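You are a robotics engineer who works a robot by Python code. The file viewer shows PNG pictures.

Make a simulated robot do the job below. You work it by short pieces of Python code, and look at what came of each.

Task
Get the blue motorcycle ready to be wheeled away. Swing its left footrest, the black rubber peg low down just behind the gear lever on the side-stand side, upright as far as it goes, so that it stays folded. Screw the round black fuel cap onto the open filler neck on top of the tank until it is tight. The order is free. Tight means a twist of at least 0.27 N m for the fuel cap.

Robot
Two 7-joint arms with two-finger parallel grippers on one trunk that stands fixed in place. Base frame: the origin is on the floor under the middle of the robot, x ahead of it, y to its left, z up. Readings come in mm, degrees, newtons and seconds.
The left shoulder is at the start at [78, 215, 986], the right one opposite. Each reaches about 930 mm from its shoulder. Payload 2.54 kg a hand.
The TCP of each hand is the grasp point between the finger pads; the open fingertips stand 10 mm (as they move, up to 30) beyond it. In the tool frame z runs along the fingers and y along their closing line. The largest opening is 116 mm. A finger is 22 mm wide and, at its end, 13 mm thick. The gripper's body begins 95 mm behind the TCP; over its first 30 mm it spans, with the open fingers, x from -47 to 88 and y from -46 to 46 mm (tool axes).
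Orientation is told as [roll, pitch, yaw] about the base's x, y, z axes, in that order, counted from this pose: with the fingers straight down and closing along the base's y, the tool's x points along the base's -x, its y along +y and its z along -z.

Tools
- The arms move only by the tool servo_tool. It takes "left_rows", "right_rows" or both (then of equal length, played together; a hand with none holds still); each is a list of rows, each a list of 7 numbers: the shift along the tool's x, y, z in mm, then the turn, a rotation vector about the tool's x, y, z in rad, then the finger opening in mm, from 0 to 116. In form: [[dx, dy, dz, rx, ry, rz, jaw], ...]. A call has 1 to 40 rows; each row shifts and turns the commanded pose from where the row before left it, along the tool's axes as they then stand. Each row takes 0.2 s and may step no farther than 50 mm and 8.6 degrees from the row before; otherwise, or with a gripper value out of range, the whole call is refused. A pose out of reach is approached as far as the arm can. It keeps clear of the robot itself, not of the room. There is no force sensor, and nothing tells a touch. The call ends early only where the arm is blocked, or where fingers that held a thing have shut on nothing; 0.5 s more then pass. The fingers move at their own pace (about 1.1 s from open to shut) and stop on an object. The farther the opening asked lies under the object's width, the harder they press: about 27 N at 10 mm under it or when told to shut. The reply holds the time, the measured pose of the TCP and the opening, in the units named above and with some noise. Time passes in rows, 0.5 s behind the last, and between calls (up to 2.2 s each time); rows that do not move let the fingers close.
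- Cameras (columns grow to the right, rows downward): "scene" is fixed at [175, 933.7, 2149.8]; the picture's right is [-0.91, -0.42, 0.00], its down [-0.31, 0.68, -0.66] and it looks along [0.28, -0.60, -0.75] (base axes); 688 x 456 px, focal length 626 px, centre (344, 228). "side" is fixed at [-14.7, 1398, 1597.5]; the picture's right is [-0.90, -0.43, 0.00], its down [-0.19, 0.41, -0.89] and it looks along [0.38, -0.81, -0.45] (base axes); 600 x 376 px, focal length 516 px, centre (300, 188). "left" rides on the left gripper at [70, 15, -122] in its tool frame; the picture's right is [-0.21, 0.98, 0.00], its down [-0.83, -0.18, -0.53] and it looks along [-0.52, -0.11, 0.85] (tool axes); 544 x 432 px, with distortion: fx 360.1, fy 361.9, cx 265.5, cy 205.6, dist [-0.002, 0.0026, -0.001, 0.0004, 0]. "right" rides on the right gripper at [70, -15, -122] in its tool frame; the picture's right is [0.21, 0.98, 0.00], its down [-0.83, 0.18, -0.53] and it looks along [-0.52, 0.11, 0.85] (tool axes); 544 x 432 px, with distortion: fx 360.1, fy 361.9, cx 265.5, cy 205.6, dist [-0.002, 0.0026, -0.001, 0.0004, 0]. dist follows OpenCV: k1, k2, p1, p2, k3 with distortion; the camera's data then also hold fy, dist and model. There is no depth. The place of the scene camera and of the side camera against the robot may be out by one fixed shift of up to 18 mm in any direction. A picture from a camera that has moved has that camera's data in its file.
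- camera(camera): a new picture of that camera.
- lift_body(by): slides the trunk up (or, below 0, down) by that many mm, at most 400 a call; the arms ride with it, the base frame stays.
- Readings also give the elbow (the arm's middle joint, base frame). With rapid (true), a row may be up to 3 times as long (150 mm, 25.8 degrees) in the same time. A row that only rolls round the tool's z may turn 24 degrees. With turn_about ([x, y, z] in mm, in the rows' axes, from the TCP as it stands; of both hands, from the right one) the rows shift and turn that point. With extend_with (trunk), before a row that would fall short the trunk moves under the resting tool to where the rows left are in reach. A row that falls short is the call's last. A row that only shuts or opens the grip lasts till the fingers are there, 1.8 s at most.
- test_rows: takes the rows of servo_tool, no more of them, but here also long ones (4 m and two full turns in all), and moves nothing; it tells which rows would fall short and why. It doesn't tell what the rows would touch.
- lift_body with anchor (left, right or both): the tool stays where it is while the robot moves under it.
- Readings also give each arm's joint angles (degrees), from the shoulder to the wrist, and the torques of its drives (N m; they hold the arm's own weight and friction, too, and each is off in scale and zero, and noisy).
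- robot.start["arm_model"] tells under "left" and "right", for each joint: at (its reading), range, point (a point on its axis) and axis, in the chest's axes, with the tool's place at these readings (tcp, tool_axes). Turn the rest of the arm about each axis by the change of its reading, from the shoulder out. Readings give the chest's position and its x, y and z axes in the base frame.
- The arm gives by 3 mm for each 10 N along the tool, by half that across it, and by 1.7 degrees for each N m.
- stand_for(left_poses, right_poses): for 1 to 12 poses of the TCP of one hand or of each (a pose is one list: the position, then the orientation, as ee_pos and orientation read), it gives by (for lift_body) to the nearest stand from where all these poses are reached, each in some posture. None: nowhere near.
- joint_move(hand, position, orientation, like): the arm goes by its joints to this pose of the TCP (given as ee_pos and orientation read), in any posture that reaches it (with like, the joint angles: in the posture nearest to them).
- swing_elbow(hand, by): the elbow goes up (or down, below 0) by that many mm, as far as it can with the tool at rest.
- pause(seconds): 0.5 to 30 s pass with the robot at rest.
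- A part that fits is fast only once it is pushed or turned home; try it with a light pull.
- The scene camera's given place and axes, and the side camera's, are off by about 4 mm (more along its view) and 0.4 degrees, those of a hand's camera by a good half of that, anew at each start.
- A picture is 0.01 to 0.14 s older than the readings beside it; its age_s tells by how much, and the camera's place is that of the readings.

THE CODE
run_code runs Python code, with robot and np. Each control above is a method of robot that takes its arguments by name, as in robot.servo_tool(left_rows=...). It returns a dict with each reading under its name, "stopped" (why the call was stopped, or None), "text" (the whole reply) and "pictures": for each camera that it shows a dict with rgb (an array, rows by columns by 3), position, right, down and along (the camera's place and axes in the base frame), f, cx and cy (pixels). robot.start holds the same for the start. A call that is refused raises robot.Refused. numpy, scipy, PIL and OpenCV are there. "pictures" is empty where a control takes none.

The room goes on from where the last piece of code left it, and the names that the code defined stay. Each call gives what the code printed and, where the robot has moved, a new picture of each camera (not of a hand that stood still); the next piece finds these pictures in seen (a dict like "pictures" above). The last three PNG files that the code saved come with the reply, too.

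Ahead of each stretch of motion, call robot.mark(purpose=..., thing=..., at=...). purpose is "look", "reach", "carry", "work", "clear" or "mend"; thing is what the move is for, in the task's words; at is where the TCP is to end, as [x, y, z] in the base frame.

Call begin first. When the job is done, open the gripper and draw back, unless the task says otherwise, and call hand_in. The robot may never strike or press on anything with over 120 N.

Request:
begin()

```text
The code runs in /workdir/runs/start0.
t: 0.0
left_ee_pos: [305.6, 131.8, 1135.2]
left_orientation: [-0.1, 0.0, 0.1]
left_finger_gap: 116.0
left_joint angles: [142.4, 40.6, -81.4, 104.8, -35.6, 115.2, -99.3]
left_joint torques: [9.62, -2.32, 4.68, -4.69, -0.02, 0.1, -0.11]
left_elbow: [246.4, 429.5, 1206.9]
right_ee_pos: [405.1, -259.2, 1101.3]
right_orientation: [0.0, 0.0, 0.1]
right_finger_gap: 116.0
right_joint angles: [-7.4, 138.5, 38.9, 98.2, -37.2, 101.7, -145.2]
right_joint torques: [7.9, 5.68, 5.4, -6.99, 0.08, 0.08, 0.03]
right_elbow: [129.4, -435.8, 1252.6]
trunk travel left (down, up): [-222.0, 67.0]
chest position: [48.1, 0.4, 985.1]
chest axes: [[1.0, 0.0002, 0.0], [-0.0002, 1.0, 0.0], [0.0, 0.0, 1.0]]
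at 0 s; pictures: scene, right, left, side
```

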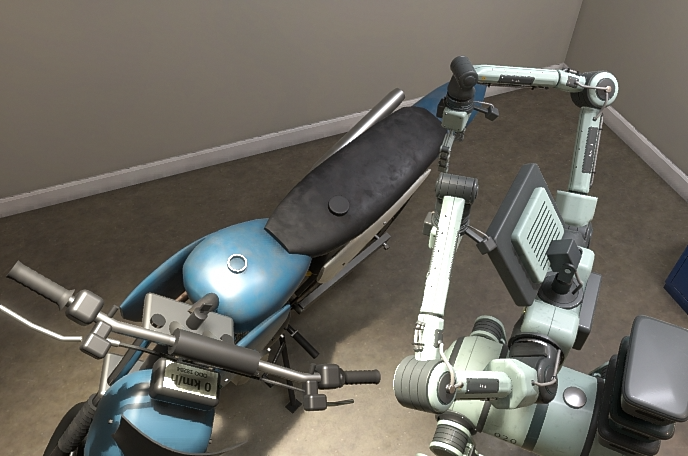

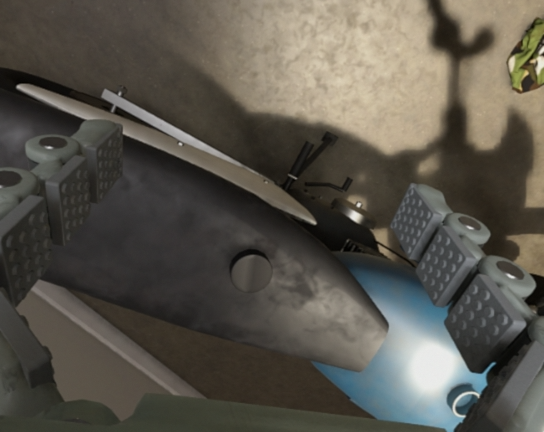

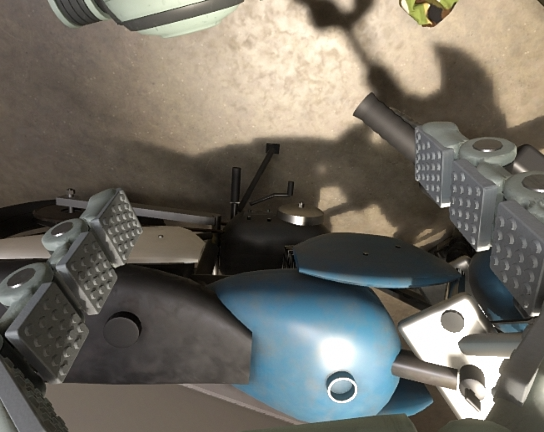

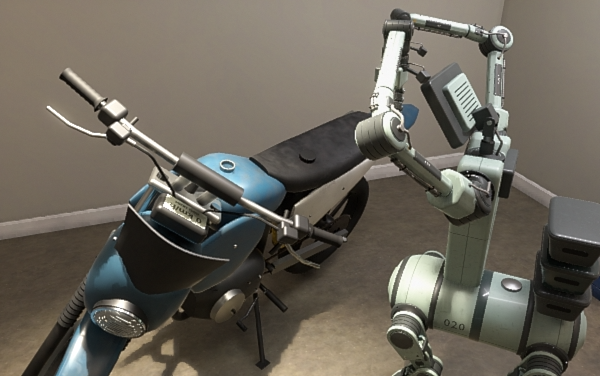

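```python
import numpy as np, cv2, pprint
from PIL import Image
S=robot.start
for k,v in S.items():
    if k not in('pictures','text'): print(k, v)
P=S['pictures']
for c,p in P.items():
    print(c,{k:(v if k!='rgb' else v.shape) for k,v in p.items()})
def crop(p,x0,y0,x1,y1,s,name,gamma=1.0):
    im=p['rgb'][y0:y1,x0:x1]
    im=cv2.resize(im,None,fx=s,fy=s,interpolation=cv2.INTER_CUBIC)
    im=(255*(im/255.)**gamma).astype(np.uint8)
    Image.fromarray(im).save(name)
crop(P['left'],200,130,340,280,6,'a.png',0.6)
crop(P['scene'],250,290,350,420,7,'b.png',0.6)
crop(P['side'],210,250,330,376,7,'c.png',0.6)
```

```text
stopped None
t 0.0
left_ee_pos [305.6, 131.8, 1135.2]
left_orientation [-0.1, 0.0, 0.1]
left_finger_gap 116.0
left_joint angles [142.4, 40.6, -81.4, 104.8, -35.6, 115.2, -99.3]
left_joint torques [9.62, -2.32, 4.68, -4.69, -0.02, 0.1, -0.11]
left_elbow [246.4, 429.5, 1206.9]
right_ee_pos [405.1, -259.2, 1101.3]
right_orientation [0.0, 0.0, 0.1]
right_finger_gap 116.0
right_joint angles [-7.4, 138.5, 38.9, 98.2, -37.2, 101.7, -145.2]
right_joint torques [7.9, 5.68, 5.4, -6.99, 0.08, 0.08, 0.03]
right_elbow [129.4, -435.8, 1252.6]
trunk travel left (down, up) [-222.0, 67.0]
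chest position [48.1, 0.4, 985.1]
chest axes [[1.0, 0.0002, 0.0], [-0.0002, 1.0, 0.0], [0.0, 0.0, 1.0]]
arm_model {'left': {'at': [142.4, 40.61, -81.44, 104.82, -35.63, 115.16, -99.29], 'range': [[-66.0, 170.0], [-23.0, 147.0], [-147.0, 147.0], [2.0, 144.0], [-164.0, 164.0], [-115.0, 115.0], [-172.0, 172.0]], 'point': [[30.0, 150.6, 0.0], [30.0, 215.0, 0.0], [78.6, 283.3, 63.2], [197.6, 427.8, 222.5], [224.0, 339.5, 283.7], [258.0, 133.2, 382.4], [258.1, 133.1, 327.4]], 'axis': [[0.0, -1.0, 0.0], [-0.7923, 0.0, 0.6101], [-0.4632, -0.6509, -0.6015], [0.8426, -0.113, -0.5266], [-0.1472, 0.8922, -0.427], [0.9866, 0.1629, 0.0003], [-0.0007, 0.0019, 1.0]], 'slides': [False, False, False, False, False, False, False], 'tcp': [258.2, 132.7, 147.4], 'tool_axes': [[-1.0, -0.0015, -0.0007], [-0.0015, 1.0, -0.0019], [0.0007, -0.0019, -1.0]]}, 'right': {'at': [-7.43, 138.46, 38.88, 98.2, -37.23, 101.71, -145.18], 'range': [[-66.0, 170.0], [-23.0, 147.0], [-147.0, 147.0], [2.0, 144.0], [-164.0, 164.0], [-115.0, 115.0], [-172.0, 172.0]], 'point': [[30.0, -150.6, 0.0], [30.0, -215.0, 0.0], [40.2, -284.6, 77.9], [80.4, -437.7, 266.0], [172.1, -388.6, 303.7], [357.9, -259.2, 350.6], [357.8, -259.2, 295.6]], 'axis': [[0.0, -1.0, 0.0], [-0.9916, 0.0, 0.1293], [0.0968, -0.6632, 0.7422], [-0.5557, 0.5827, 0.5931], [0.8035, 0.5596, 0.203], [-0.5716, 0.8205, 0.0008], [-0.0004, 0.0007, -1.0]], 'slides': [False, False, False, False, False, False, False], 'tcp': [357.8, -259.1, 115.6], 'tool_axes': [[-1.0, -0.0008, 0.0004], [-0.0008, 1.0, 0.0007], [-0.0004, 0.0007, -1.0]]}}
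scene {'position': array([ 175. ,  933.7, 2149.8]), 'right': array([-0.9086, -0.4178,  0.    ]), 'down': array([-0.3122,  0.679 , -0.6645]), 'along': array([ 0.2776, -0.6037, -0.7473]), 'f': 626.4, 'cx': 344.0, 'cy': 228.0, 'age_s': 0.114, 'rgb': (456, 688, 3)}
right {'position': array([ 336.6, -275.3, 1222.1]), 'right': array([-0.2159,  0.9764,  0.0011]), 'down': array([0.8259, 0.182 , 0.5337]), 'along': array([ 0.5209,  0.1161, -0.8457]), 'f': 360.1, 'cx': 265.5, 'cy': 205.6, 'fy': 361.9, 'dist': array([-0.002 ,  0.0026, -0.001 ,  0.0004,  0.    ]), 'model': 'radial', 'age_s': 0.044, 'rgb': (432, 544, 3)}
left {'position': array([ 235.6,  149.3, 1254.1]), 'right': array([ 0.2114,  0.9775, -0.002 ]), 'down': array([ 0.8265, -0.1777,  0.5342]), 'along': array([ 0.5217, -0.1145, -0.8454]), 'f': 360.1, 'cx': 265.5, 'cy': 205.6, 'fy': 361.9, 'dist': array([-0.002 ,  0.0026, -0.001 ,  0.0004,  0.    ]), 'model': 'radial', 'age_s': 0.024, 'rgb': (432, 544, 3)}
side {'position': array([ -14.7, 1398. , 1597.5]), 'right': array([-0.9041, -0.4274,  0.    ]), 'down': array([-0.1924,  0.4071, -0.8929]), 'along': array([ 0.3816, -0.8072, -0.4503]), 'f': 516.5, 'cx': 300.0, 'cy': 188.0, 'age_s': 0.098, 'rgb': (376, 600, 3)}
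at 0 s; pictures: a.png, b.png, c.png
```

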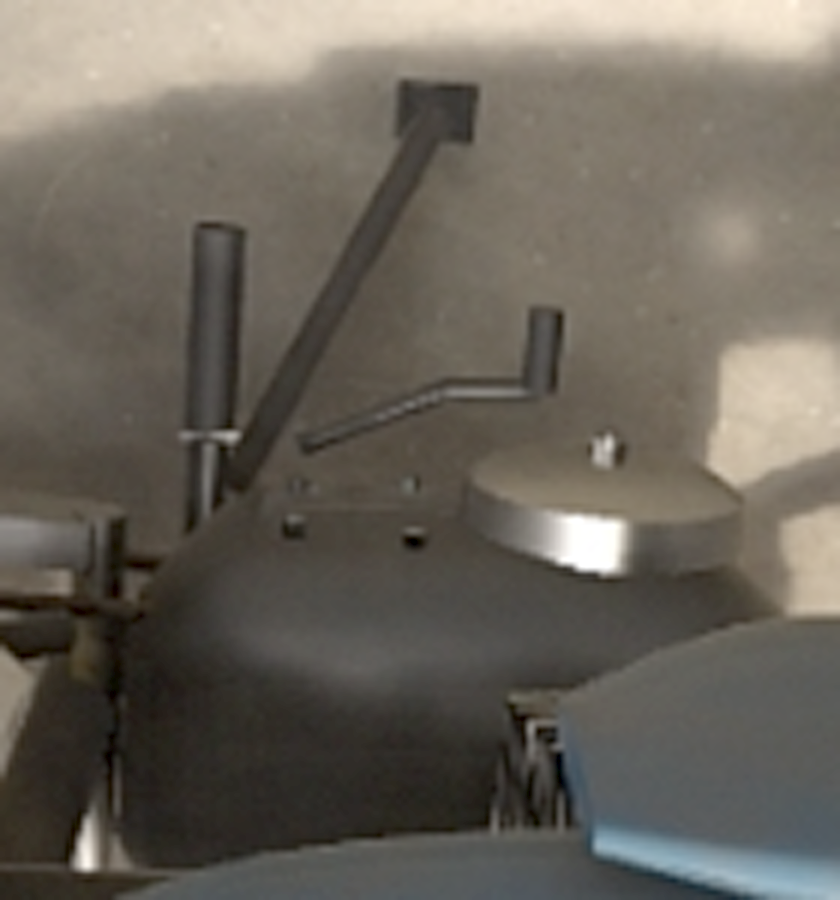

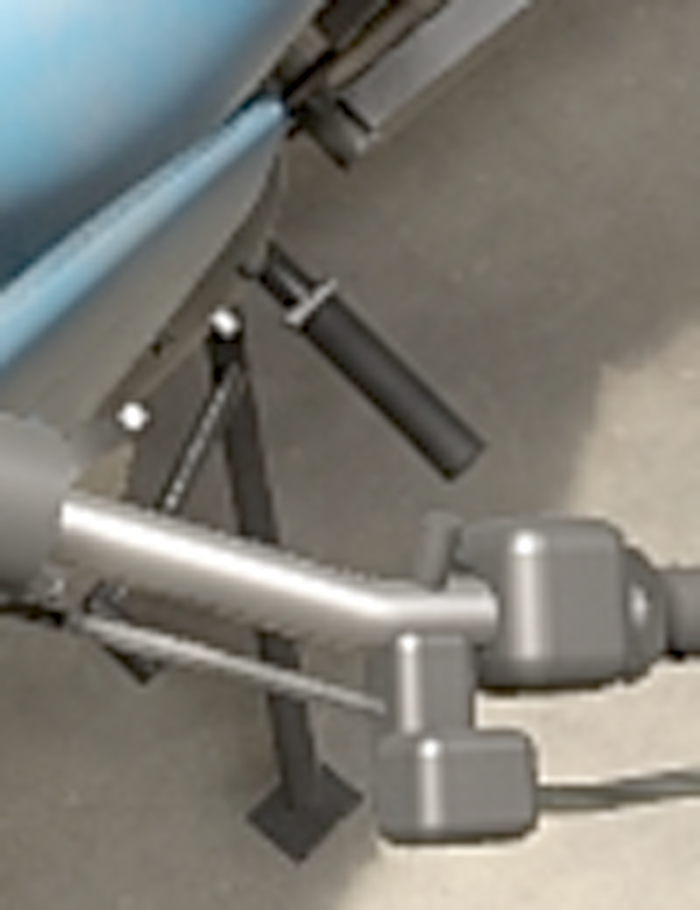

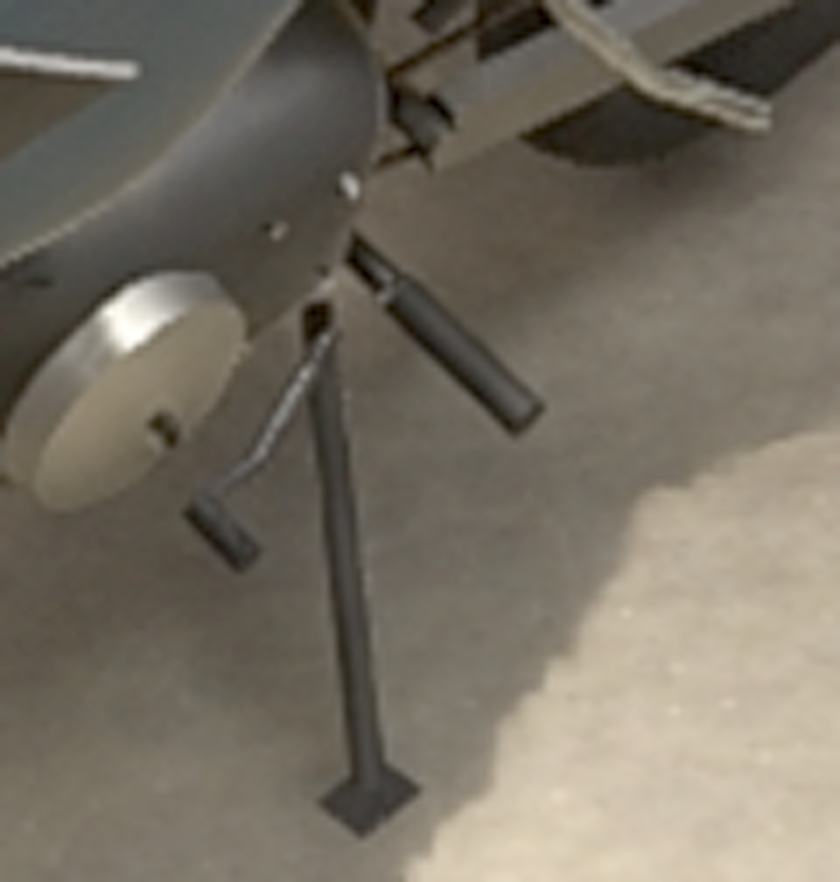

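```python
def tiles(lst,name,s=8,gamma=0.7):
    ims=[]
    for p,cx,cy,r in lst:
        im=cv2.getRectSubPix(p['rgb'],(2*r,2*r),(cx-0.5,cy-0.5))
        im=cv2.resize(im,None,fx=s,fy=s,interpolation=cv2.INTER_CUBIC)
        ims.append((255*(im/255.)**gamma).astype(np.uint8))
    rows=[np.hstack(ims[i:i+2]) for i in range(0,len(ims),2)]
    Image.fromarray(np.vstack(rows)).save(name)
tiles([(P['scene'],338,205,30),(P['side'],308,158,30),(P['left'],123,328,30),(P['right'],251,271,30)],'a.png')
tiles([(P['scene'],237,263,30),(P['side'],228,165,30),(P['left'],341,387,30),(P['right'],466,400,30)],'b.png',gamma=1)
crop(P['right'],260,110,380,230,7,'c.png',0.6)
```

```text
at 0 s; pictures: a.png, b.png, c.png
```

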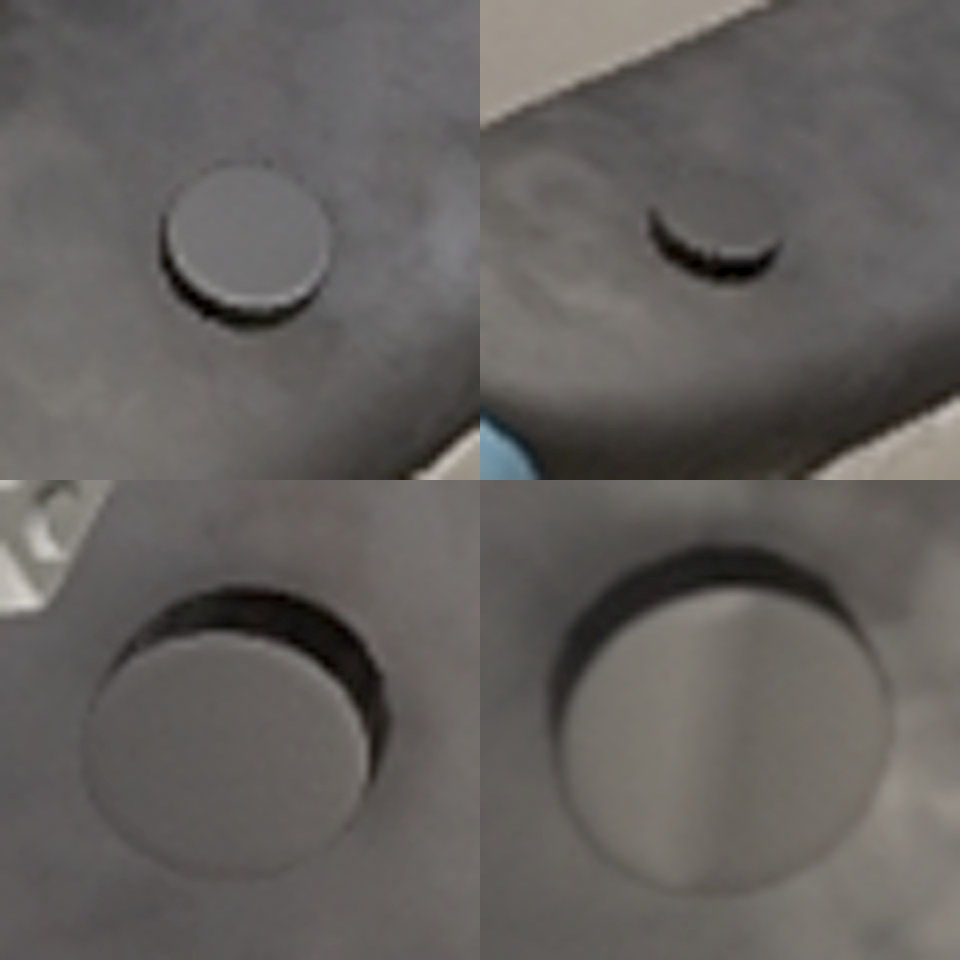

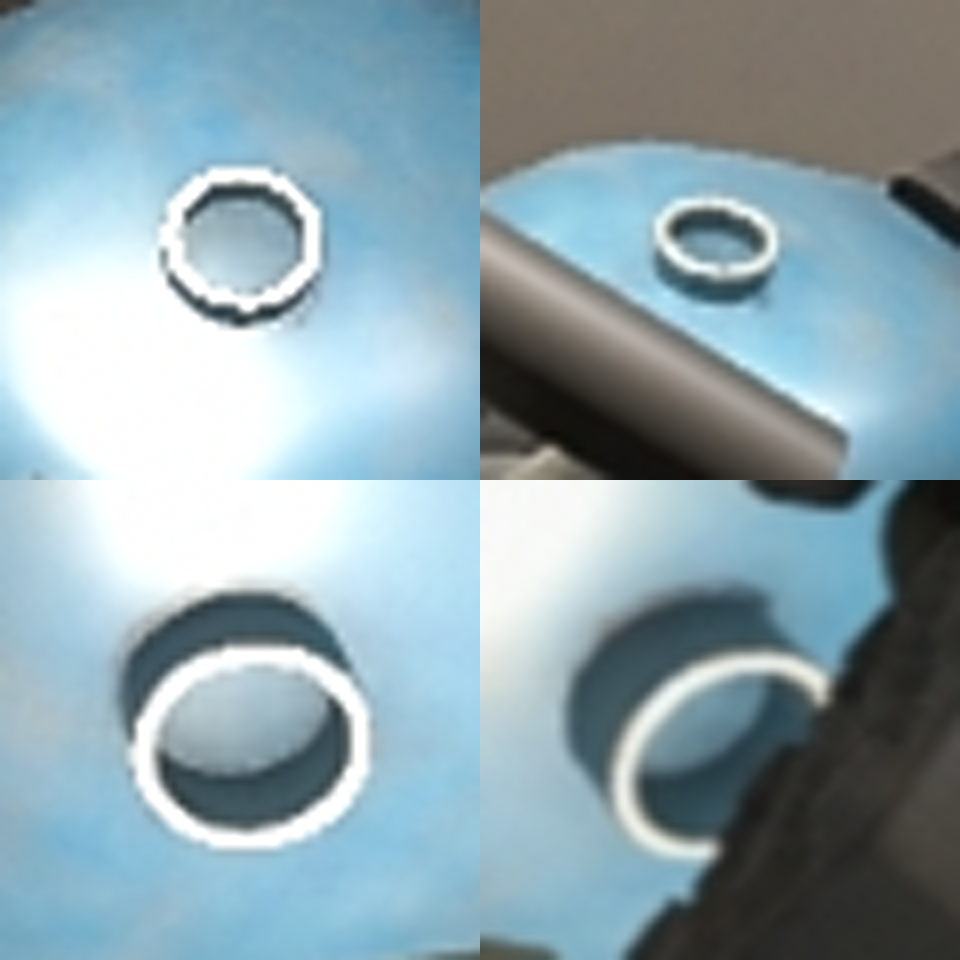

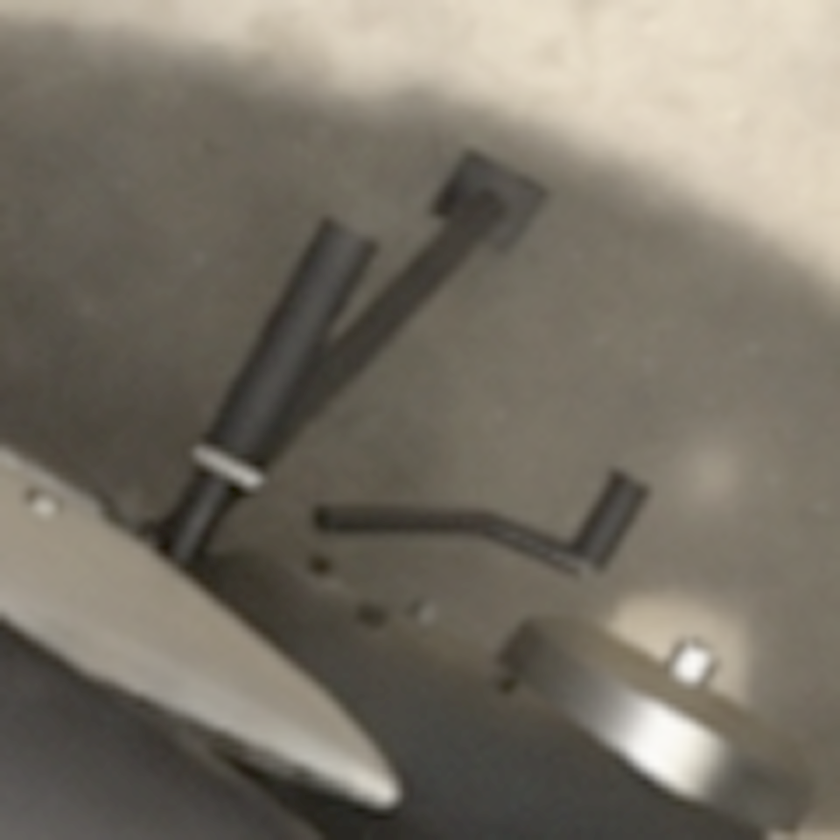

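```python
np.set_printoptions(precision=2,suppress=True,linewidth=160)
def ray(p,u,v):
    # u,v continuous coords (pixel edges)
    fy=p.get('fy',p['f'])
    x=(u-p['cx'])/p['f']; y=(v-p['cy'])/fy
    if 'dist' in p:
        K=np.array([[p['f'],0,p['cx']],[0,fy,p['cy']],[0,0,1]])
        x,y=cv2.undistortPoints(np.array([[[u,v]]],float),K,np.array(p['dist']))[0,0]
    d=np.array(p['along'])+x*np.array(p['right'])+y*np.array(p['down'])
    return np.array(p['position'],float),d/np.linalg.norm(d)
def proj(p,X):
    X=np.atleast_2d(X)-p['position']
    z=X@p['along']; x=X@p['right']/z; y=X@p['down']/z
    if 'dist' in p:
        k1,k2,p1,p2,k3=p['dist']; r2=x*x+y*y; f=1+k1*r2+k2*r2*r2
        x,y=x*f+2*p1*x*y+p2*(r2+2*x*x), y*f+p1*(r2+2*y*y)+2*p2*x*y
    return np.stack([p['cx']+p['f']*x,p['cy']+p.get('fy',p['f'])*y],1)
def tri(obs,verbose=True,name=''):
    A=np.zeros((3,3));b=np.zeros(3);rs=[]
    for p,u,v in obs:
        o,d=ray(p,u,v);M=np.eye(3)-np.outer(d,d);A+=M;b+=M@o;rs.append((o,M))
    X=np.linalg.solve(A,b)
    if verbose: print(name,X,[round(float(np.linalg.norm(M@(X-o))),1) for o,M in rs])
    return X
L,R,SC,SD=P['left'],P['right'],P['scene'],P['side']
def T(p,cx,cy,u,v): return (p,cx-30+(u%480)/8,cy-30+(v%480)/8)
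pts={}
pts['cap']=[T(L,123,328,226,755),T(R,251,271,727,741),T(SC,338,205,249,235),T(SD,308,158,718,214)]
pts['neck']=[T(L,341,387,252,748),T(R,466,400,728,753),T(SC,237,263,243,238),T(SD,228,165,717,238)]
l=lambda u,v:(L,200+u/6,130+v/6); r=lambda u,v:(R,260+u/7,110+v/7); sc=lambda u,v:(SC,250+u/7,290+v/7); sd=lambda u,v:(SD,210+u/7,250+v/7)
pts['pegtip']=[l(220,228),r(350,230),sc(468,462),sd(530,420)]
pts['pin']=[l(210,436),r(229,469),sc(311,303),sd(390,288)]
pts['pinF']=[l(240,437),r(262,484),sc(289,323)]
pts['pinR']=[l(180,435),r(196,454),sc(334,283)]
pts['standfoot']=[l(437,112),r(490,198),sc(305,812),sd(370,797)]
pts['geartip']=[l(546,310),r(632,479),sd(250,560)]
pts['gearroot']=[l(302,443),r(318,518),sd(331,335)]
pts['bolt']=[l(606,440),r(695,650),sd(168,433)]
X={}
for k,o in pts.items():
    X[k]=tri(o[:2],name=k+' hands'); 
    if len(o)==4: tri(o[2:],name='    fixed')
    tri(o,name='    all')
tri([(L,364,104),(SC,380,377),(SD,345,241)],name='grip end')
tri([(SC,353,401),(SD,319,267)],name='lever end')
tri([(SC,14,270),(SD,64,74)],name='grip end R')
```

```text
cap hands [ 698.84 -215.27  831.72] [2.8, 2.8]
    fixed [ 705.45 -189.13  854.96] [1.1, 1.1]
    all [ 710.75 -215.61  830.84] [6.1, 11.0, 8.0, 12.8]
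neck hands [815.34 151.3  915.9 ] [2.6, 2.6]
    fixed [815.08 169.69 939.51] [0.4, 0.4]
    all [823.42 153.14 918.49] [4.0, 9.3, 4.6, 11.9]
pegtip hands [718.36 -53.13 209.82] [2.7, 2.7]
    fixed [720.45 -27.21 250.09] [0.9, 0.9]
    all [724.84 -51.46 216.13] [5.9, 11.3, 7.9, 13.6]
pin hands [820.46 -82.42 249.79] [2.5, 2.5]
    fixed [820.49 -52.89 291.  ] [3.0, 3.0]
    all [828.55 -80.65 253.21] [6.5, 11.4, 6.4, 16.2]
pinF hands [824.41 -66.51 249.94] [2.5, 2.5]
    all [834.26 -66.39 238.06] [2.4, 6.4, 6.1]
pinR hands [816.4  -98.28 249.87] [2.4, 2.4]
    all [826.07 -98.31 236.94] [2.9, 5.8, 5.0]
standfoot hands [766.1   58.61  -0.61] [3.9, 3.9]
    fixed [764.68  89.05  50.66] [2.3, 2.3]
    all [773.33  60.83   4.03] [4.9, 12.6, 8.4, 15.6]
geartip hands [809.8  108.83 200.44] [2.1, 2.1]
    all [812.68 107.97 210.92] [5.7, 9.4, 14.6]
gearroot hands [840.07 -35.85 241.36] [2.8, 2.8]
    all [842.5  -35.86 251.2 ] [4.7, 9.6, 13.8]
bolt hands [841.31 129.59 292.4 ] [2.6, 2.6]
    all [845.15 128.8  301.88] [5.9, 10.6, 16.2]
grip end [394.31 240.99 812.29] [4.5, 5.5, 3.4]
lever end [444.36 299.53 750.4 ] [1.4, 1.4]
grip end R [ 967.27  571.85 1299.18] [2.4, 2.4]
at 0 s; pictures: none, as the robot has not moved
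```

```python
from scipy.optimize import least_squares
from scipy.spatial.transform import Rotation as Rot
from scipy.ndimage import map_coordinates, gaussian_filter
def adj(p,dp,dr):
    q=dict(p); Rm=Rot.from_rotvec(dr).as_matrix()
    q['position']=np.array(p['position'])+dp
    for k in('right','down','along'): q[k]=Rm@np.array(p[k])
    return q
cams=[L,R,SC,SD]; cid={id(c):i for i,c in enumerate(cams)}
names=list(pts)
def unpack(x):
    cs=[adj(c,x[6*i:6*i+3]+(x[24:27] if i>1 else 0),np.radians(x[6*i+3:6*i+6])) for i,c in enumerate(cams)]
    return cs,x[27:].reshape(-1,3)
def res(x):
    cs,Xs=unpack(x); r=[]
    for k,Xk in zip(names,Xs):
        for p,u,v in pts[k]: r+=list((proj(cs[cid[id(p)]],Xk)[0]-[u,v])/0.4)
    for i in range(4):
        r+=list(x[6*i:6*i+3]/(2 if i<2 else 4)); r+=list(x[6*i+3:6*i+6]/(0.22 if i<2 else 0.35))
    r+=list(x[24:27]/9)
    r.append((Xs[names.index('standfoot')][2]-7)/3)
    return np.array(r)
x0=np.r_[np.zeros(27),np.concatenate([X[k] for k in names])]
sol=least_squares(res,x0); print(sol.cost, sol.x[:24].reshape(4,6),sol.x[24:27])
CS,Xs=unpack(sol.x); XB=dict(zip(names,Xs))
for k in XB: print(k,XB[k])
BA=sol.x.copy()
def nrm(a,b):
    n=np.array([np.tan(np.radians(a)),np.tan(np.radians(b)),1]);return n/np.linalg.norm(n)
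def circ(c,n,r,N=72):
    e1=np.cross([0,1,0],n);e1/=np.linalg.norm(e1);e2=np.cross(n,e1)
    t=np.linspace(0,2*np.pi,N,endpoint=False)
    return c+r*(np.outer(np.cos(t),e1)+np.outer(np.sin(t),e2))
def samp(im,uv): return map_coordinates(im,[uv[...,1]-0.5,uv[...,0]-0.5],order=3,mode='nearest')
from scipy.optimize import minimize
# neck ring ridge
for i,c in enumerate(CS):
    im=gaussian_filter(c['rgb'][...,0].astype(float),0.6)
    def f(x):
        cc=XB['neck']+x[0]*c['right']+x[1]*c['down']
        uv=proj(c,circ(cc,nrm(x[2],x[3]),x[4]))
        v=samp(im,uv)
        if i==1: v=v[(uv[:,0]+0.7*uv[:,1])<466+0.7*412]
        return -v.mean()
    o=minimize(f,[0,0,-3,0,22],method='Powell'); print(i,o.x,o.fun)
```

```text
9.573767597003092 [[-0.03 -0.45 -1.27  0.08  0.11 -0.1 ]
 [ 0.59  0.54  1.86  0.14 -0.02  0.11]
 [-2.15 -0.56 -0.41 -0.08 -0.2  -0.37]
 [-0.11  0.19 -0.74  0.05  0.28 -0.07]] [-11.46  -1.88  -5.83]
cap [ 697.14 -213.62  832.79]
neck [810.37 150.29 918.94]
pegtip [714.2  -51.19 217.38]
pin [816.42 -80.2  255.87]
pinF [819.19 -64.54 258.02]
pinR [811.07 -95.87 257.13]
standfoot [762.39  60.9    6.31]
geartip [804.26 109.54 209.42]
gearroot [834.04 -34.09 249.66]
bolt [836.25 130.07 300.77]
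0 [  0.3    0.22 -17.15   5.44  22.22] -247.96309282546014
1 [ -0.15   0.88 -18.04   5.43  22.06] -216.723194698561
2 [  0.04  -0.69 -17.51   4.36  22.05] -242.35719227303727
3 [  0.35  -0.83 -15.6    4.76  22.42] -200.37498448931663
at 0 s; pictures: none, as the robot has not moved
```

```python
# manual edge points of the cap top (tile coords)
capL=[(82,750),(90,712),(112,675),(160,640),(210,630),(260,637),(310,662),(350,705),(369,760),(360,810),(325,855),(280,877),(240,882),(180,872),(130,842),(95,797)]
capR=[(563,750),(572,700),(600,650),(650,608),(720,586),(790,595),(850,632),(885,685),(893,730),(880,790),(845,845),(790,882),(720,897),(650,882),(595,840),(570,790)]
capS=[(167,232),(180,190),(210,168),(245,163),(290,176),(320,205),(331,245),(318,283),(290,304),(255,310),(210,297),(180,270)]
obs=[(0,[T(L,123,328,*q)[1:] for q in capL]),(1,[T(R,251,271,*q)[1:] for q in capR]),(2,[T(SC,338,205,*q)[1:] for q in capS])]
def planept(c,u,v,P0,n):
    o,d=ray(c,u,v); return o+d*((P0-o)@n)/(d@n)
for i,uvs in obs:
    c=CS[i]
    def f(x):
        cc=XB['cap']+x[0]*c['right']+x[1]*c['down']; n=nrm(x[2],x[3])
        return [np.linalg.norm(planept(c,u,v,cc,n)-cc)-x[4] for u,v in uvs]
    o=least_squares(f,[0,0,-15,4,28]); print(i,o.x,o.cost)
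def f(x):
    n=nrm(x[3],x[4]); cc=x[:3]
    return [np.linalg.norm(planept(CS[i],u,v,cc,n)-cc)-x[5] for i,uvs in obs for u,v in uvs]
o=least_squares(f,np.r_[XB['cap'],-15,4,28]); print(o.x,o.cost); capfit=o.x
def overlay(lst,name,s=8,gamma=0.7):
    ims=[]
    for p,cx,cy,r,curves in lst:
        im=cv2.getRectSubPix(p['rgb'],(2*r,2*r),(cx-0.5,cy-0.5))
        im=cv2.resize(im,None,fx=s,fy=s,interpolation=cv2.INTER_CUBIC)
        im=(255*(im/255.)**gamma).astype(np.uint8).copy()
        for j,C in enumerate(curves):
            for u,v in (proj(p,C)-[cx-r,cy-r])*s:
                cv2.circle(im,(int(u),int(v)),1,[(255,0,0),(0,255,0),(255,255,0),(0,255,255)][j%4],-1)
        ims.append(im)
    rows=[np.hstack(ims[i:i+2]) for i in range(0,len(ims),2)]
    Image.fromarray(np.vstack(rows)).save(name)
nc=nrm(*capfit[3:5]); cv=[circ(capfit[:3],nc,capfit[5]),circ(capfit[:3]-16*nc,nc,capfit[5])]
overlay([(CS[2],338,205,30,cv),(CS[3],308,158,30,cv),(CS[0],123,328,30,cv),(CS[1],251,271,30,cv)],'a.png')
nn=nrm(-17.3,5); cv=[circ(XB['neck'],nn,24.2),circ(XB['neck']-15*nn,nn,24.2)]
overlay([(CS[2],237,263,30,cv),(CS[3],228,165,30,cv),(CS[0],341,387,30,cv),(CS[1],466,400,30,cv)],'b.png',gamma=1)
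```

```text
0 [ -0.14   0.89 -17.92   5.21  31.26] 0.19902079063556743
1 [  0.52   0.05 -21.05   3.86  30.16] 0.0767364136238654
2 [ -0.77   0.16 -16.61   9.09  30.42] 0.051130599446036956
[ 697.28 -213.15  833.36  -18.48    7.04   30.74] 6.331919334097451
at 0 s; pictures: a.png, b.png
```

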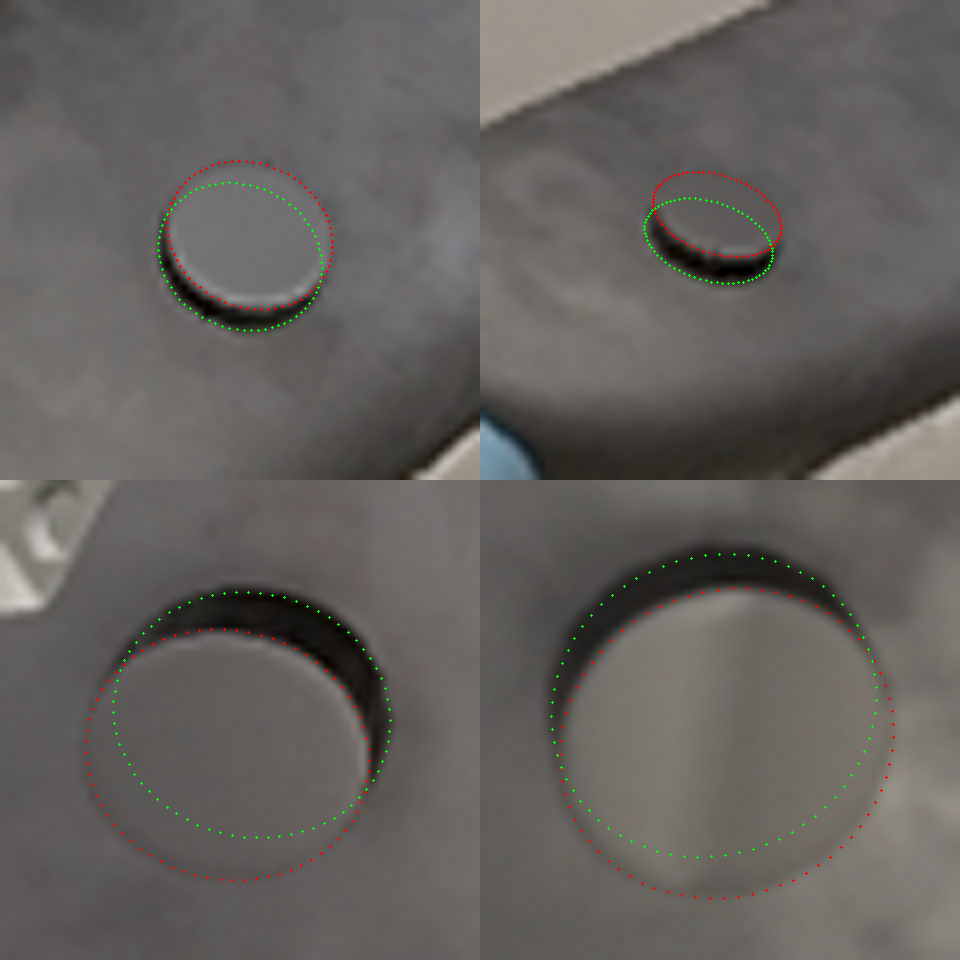

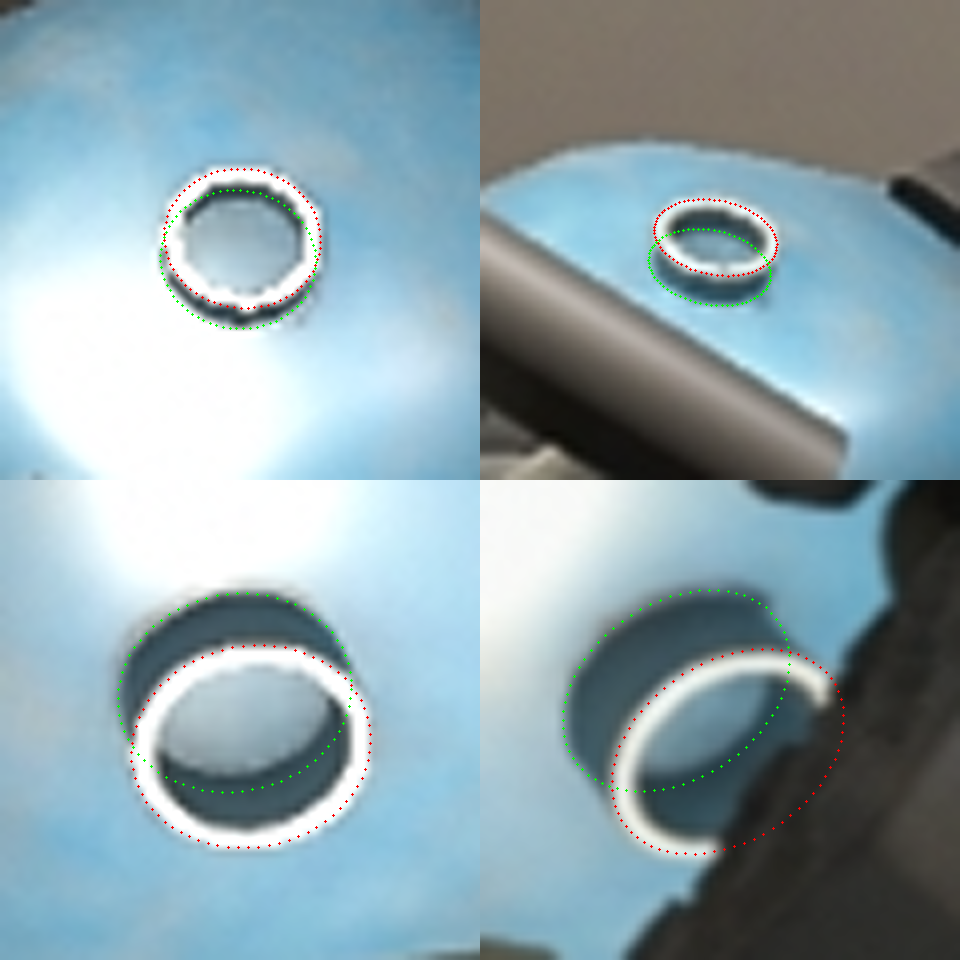

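```python
R0=np.diag([-1.,1,-1])
def ori2R(o): return Rot.from_euler('xyz',o,degrees=True).as_matrix()@R0
def R2ori(Rm): return Rot.from_matrix(Rm@R0.T).as_euler('xyz',degrees=True)
AM=S['arm_model']
def fk(h,q,chest=np.array([48.1,0.4,985.1])):
    m=AM[h]; Rm=np.eye(3); t=np.zeros(3); ps=[];ax=[]
    for i in range(7):
        p=np.array(m['point'][i]); a=np.array(m['axis'][i]);a=a/np.linalg.norm(a)
        ps.append(Rm@p+t+chest); ax.append(Rm@a)
        Ri=Rot.from_rotvec(a*np.radians(q[i]-m['at'][i])).as_matrix()
        t=Rm@(p-Ri@p)+t; Rm=Rm@Ri
    return Rm@np.array(m['tcp'])+t+chest, Rm@np.array(m['tool_axes']).T, np.array(ps), np.array(ax)
def ik(h,pos,Rm,q0,dz=0,w=0.02):
    rg=np.array(AM[h]['range']); ch=np.array([48.1,0.4,985.1+dz])
    q0=np.clip(q0,rg[:,0]+.1,rg[:,1]-.1)
    def f(q):
        p,Rr,_,_=fk(h,q,ch)
        return np.r_[p-pos,300*Rot.from_matrix(Rr@Rm.T).as_rotvec(),w*(q-q0)]
    o=least_squares(f,q0,bounds=(rg[:,0],rg[:,1]))
    return o.x,np.linalg.norm(o.fun[:6]),fk(h,o.x,ch)[2]
def toolR(n,yaw):
    # tool z = -n ; yaw about n
    ax=np.cross([0,0,1],n); A=Rot.from_rotvec(ax/np.linalg.norm(ax)*np.arccos(n[2])).as_matrix()
    return A@Rot.from_euler('z',yaw,degrees=True).as_matrix()@R0
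capT=capfit[:3].copy(); neckT=XB['neck'].copy(); nc=nrm(-18,5.8)
ql=np.array(S['left_joint angles'])
for dz in(0,30,60):
  for nm,pos,n,yaw,j7 in(('cap',capT+10*nc,nc,160,20),('capabove',capT+70*nc,nc,160,20),('neck',neckT+15*nn,nn,330,160),('neckabove',neckT+60*nn,nn,330,160)):
    q0=ql.copy();q0[6]=j7
    q,e,ps=ik('left',pos,toolR(n,yaw),q0,dz); print(dz,nm,q,round(e,2),ps[3],round(np.linalg.norm(ps[5]-ps[1])))
def pose(p,Rm): return [float(v) for v in np.r_[p,R2ori(Rm)]]
print(robot.stand_for(left_poses=[pose(capT+10*nc,toolR(nc,160)),pose(neckT+15*nn,toolR(nn,330)),pose(neckT+15*nn,toolR(nn,100))]))
crop(L,0,160,200,432,4,'a.png');crop(L,380,90,544,340,4,'b.png')
```

```text
0 cap [ 98.75 -23.   -91.32  27.11 -92.39  78.99  30.89] 2.11 [ 388.86   60.28 1032.46] 680
0 capabove [ 111.36  -21.54 -110.18   32.33  -66.55   77.11   32.02] 0.03 [ 377.37   69.5  1094.77] 674
0 neck [ 108.94    8.15 -110.08   25.66  -66.66   81.72  166.18] 0.04 [ 410.52  246.49 1091.92] 682
0 neckabove [ 112.73    8.9  -109.52   26.49  -66.26   85.33  166.51] 0.04 [ 402.25  250.94 1113.71] 681
30 cap [ 97.24 -23.   -96.72  27.75 -88.92  75.76  31.68] 0.36 [ 390.29   60.4  1052.43] 679
30 capabove [ 109.39  -20.28 -111.09   36.12  -68.18   74.1    34.37] 0.03 [ 384.06   76.64 1115.18] 668
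30 neck [ 107.53   10.88 -110.36   31.66  -67.77   78.16  168.98] 0.03 [ 411.28  263.09 1113.07] 675
30 neckabove [ 111.5    12.2  -109.69   33.7   -67.43   81.59  169.83] 0.03 [ 402.52  270.98 1135.69] 672
60 cap [  96.65  -23.   -104.94   28.86  -82.4    71.45   32.59] 0.11 [ 391.19   60.9  1076.43] 678
60 capabove [ 107.18  -19.53 -112.11   38.7   -69.87   71.36   36.24] 0.02 [ 389.53   80.99 1133.55] 664
60 neck [ 105.79   12.67 -110.76   35.67  -68.83   74.96  170.92] 0.02 [ 412.53  273.97 1132.32] 669
60 neckabove [ 110.29   14.29 -111.29   38.64  -67.38   77.89  172.  ] 0.02 [ 403.01  283.78 1157.5 ] 664
{'stopped': None, 'text': 'by: None', 'by': None, 'pictures': {}}
at 0 s; pictures: scene, side, a.png, b.png
```

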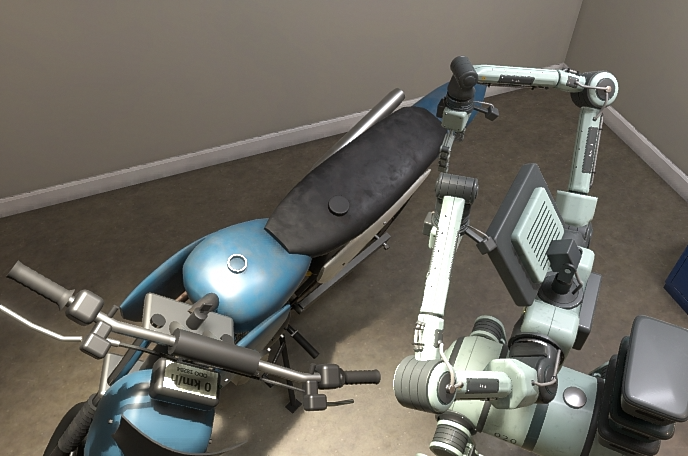

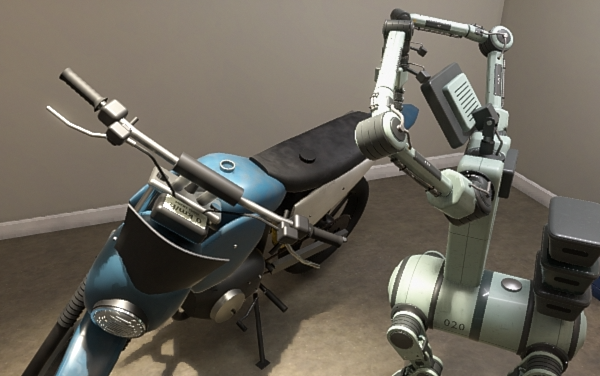

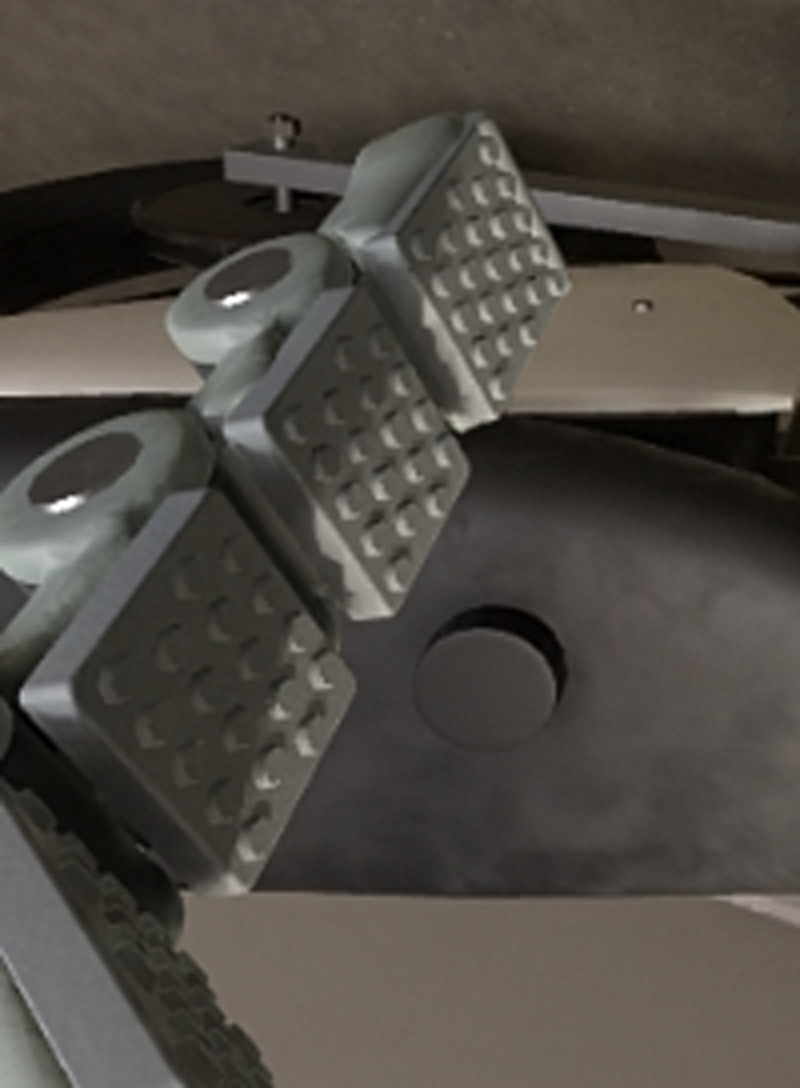

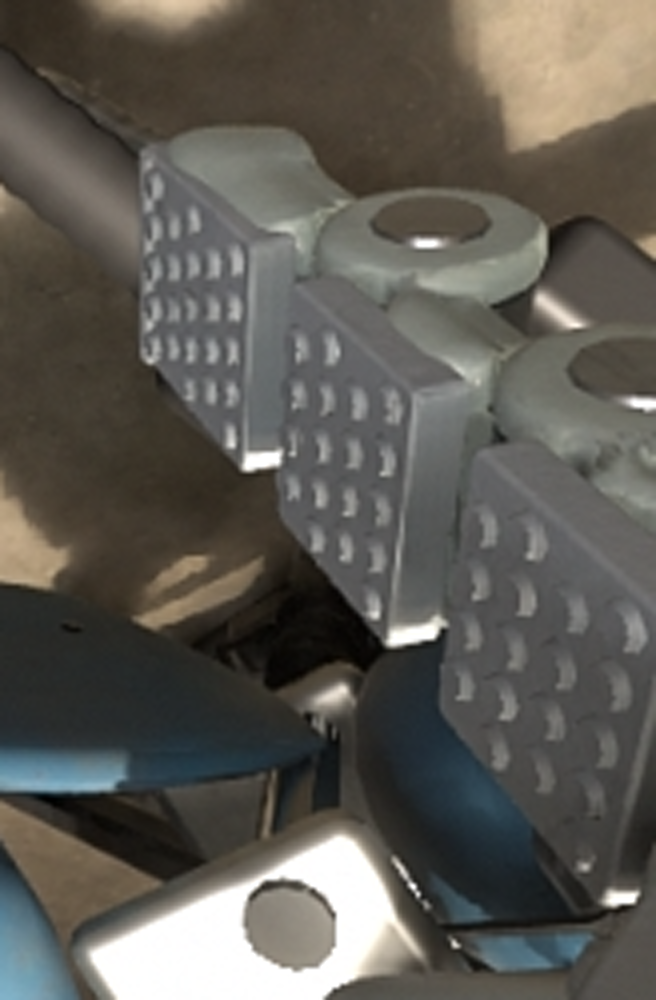

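```python
def sf(h,lst):
    r=robot.stand_for(**{h+'_poses':[pose(p,Rm) for p,Rm in lst]}); return r['by']
for up in(0,10,20,40,70):
    print(up,'L cap',[sf('left',[(capT+up*nc,toolR(nc,y))]) for y in (0,160)],'L neck',[sf('left',[(neckT+up*nn,toolR(nn,y))]) for y in(330,100,200)],'R cap',sf('right',[(capT+up*nc,toolR(nc,0))]),'R neck',sf('right',[(neckT+up*nn,toolR(nn,0))]))
def lean(n,toward,deg):
    ax=np.cross(n,toward);ax/=np.linalg.norm(ax);return Rot.from_rotvec(ax*np.radians(deg)).apply(n)
shL=np.array([78,215,1040.]);shR=np.array([78,-215,1040.])
for d in(2,4,6,8,10,15,20,25,30,35):
    print(d,'L cap',sf('left',[(capT+5*nc,toolR(lean(nc,shL-capT,d),145))]),'R neck',sf('right',[(neckT+15*nn,toolR(lean(nn,shR-neckT,d),30))]))
```

```text
0 L cap [None, None] L neck [None, None, None] R cap 0.0 R neck None
10 L cap [None, None] L neck [None, None, None] R cap 0.0 R neck None
20 L cap [None, None] L neck [None, None, None] R cap 0.0 R neck None
40 L cap [None, None] L neck [None, None, None] R cap 0.0 R neck None
70 L cap [None, None] L neck [None, None, None] R cap 0.0 R neck None
2 L cap None R neck None
4 L cap None R neck None
6 L cap None R neck None
8 L cap 0.0 R neck None
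10 L cap 0.0 R neck None
15 L cap 0.0 R neck None
20 L cap 0.0 R neck None
25 L cap 0.0 R neck None
30 L cap 0.0 R neck None
35 L cap 0.0 R neck 0.0
at 0 s; pictures: scene, side
```

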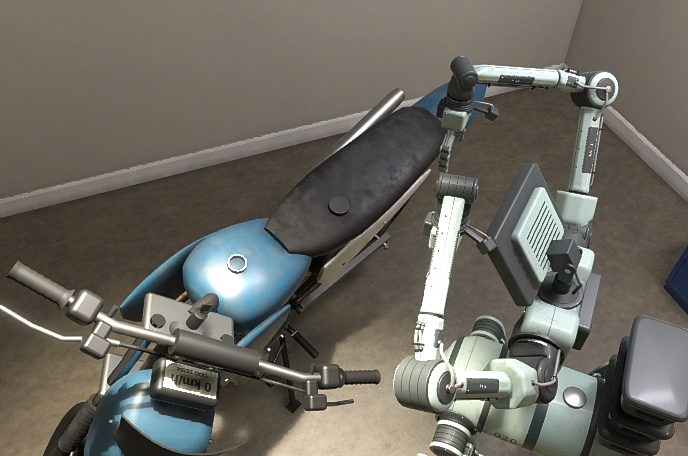

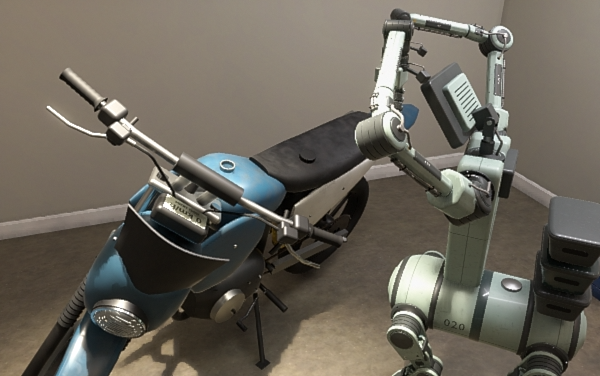

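```python
from scipy.spatial.transform import Slerp
def rows_from(poses,jaws):
    rows=[]
    for (p0,Ra),(p1,Rb),j in zip(poses[:-1],poses[1:],jaws):
        rows.append([float(v) for v in np.r_[Ra.T@(p1-p0),Rot.from_matrix(Ra.T@Rb).as_rotvec(),j]])
    return rows
def seg(p0,n0,y0,p1,n1,y1,N):
    out=[]
    for s in np.linspace(0,1,N+1)[1:]:
        n=n0*(1-s)+n1*s;n/=np.linalg.norm(n)
        out.append((p0*(1-s)+p1*s,toolR(n,y0*(1-s)+y1*s)))
    return out
pL=np.array(S['left_ee_pos']);RL=ori2R(S['left_orientation']);Z=np.array([0,0,1.])
pR=np.array(S['right_ee_pos']);RR=ori2R(S['right_orientation'])
for d in(0,2,4,6): print(d,sf('left',[(neckT+15*nn,toolR(lean(nn,shL-neckT,d),30))]))
ps=[(pL,RL)]+seg(pL,Z,0,neckT+70*nn,nn,100,20)+seg(neckT+70*nn,nn,100,neckT,nn,100,7)
print(robot.test_rows(left_rows=rows_from(ps,[80]*40))['text'])
ps=[(pL,RL)]+seg(pL,Z,0,capT+70*nc,nc,100,20)+seg(capT+70*nc,nc,100,capT,nc,100,7)
print(robot.test_rows(left_rows=rows_from(ps,[80]*40))['text'])
pr=[(pR,RR)]+[(pR+np.array([0,-250,-100])*min(1,i/10),RR) for i in range(1,28)]
print(robot.test_rows(left_rows=rows_from(ps,[80]*40),right_rows=rows_from(pr,[116]*40)))
```

```text
0 None
2 None
4 None
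6 None
every row is in reach
left hand would fall short: row 2, 3, 4, 5, 6, 7, 8, 9, 10, 11, 12, 13, 14, 15, 16, 17, 18, 19, 20, 21, 22, 23, 24, 25, 26, 27 (row 2: the arm would meet the robot's body; short by 19.0 mm and 4.0 degrees; the last pose is in reach with the trunk moved by 50.0 mm; with extend_with the robot looks for a place from which the rows are in reach)
{'stopped': None, 'text': "left hand would fall short: row 2, 3, 4, 5, 6, 7, 8, 9, 10, 11, 12, 13, 14, 15, 16, 17, 18, 19, 20, 21, 22, 23, 24, 25, 26, 27 (row 2: the arm would meet the robot's body; short by 19.0 mm and 4.0 degrees; the last pose is in reach with the trunk moved by 50.0 mm; with extend_with the robot looks for a place from which the rows are in reach)", 'left hand would fall short': "row 2, 3, 4, 5, 6, 7, 8, 9, 10, 11, 12, 13, 14, 15, 16, 17, 18, 19, 20, 21, 22, 23, 24, 25, 26, 27 (row 2: the arm would meet the robot's body; short by 19.0 mm and 4.0 degrees; the last pose is in reach with the trunk moved by 50.0 mm; with extend_with the robot looks for a place from which the rows are in reach)", 'pictures': {}}
at 0 s; pictures: scene, side
```

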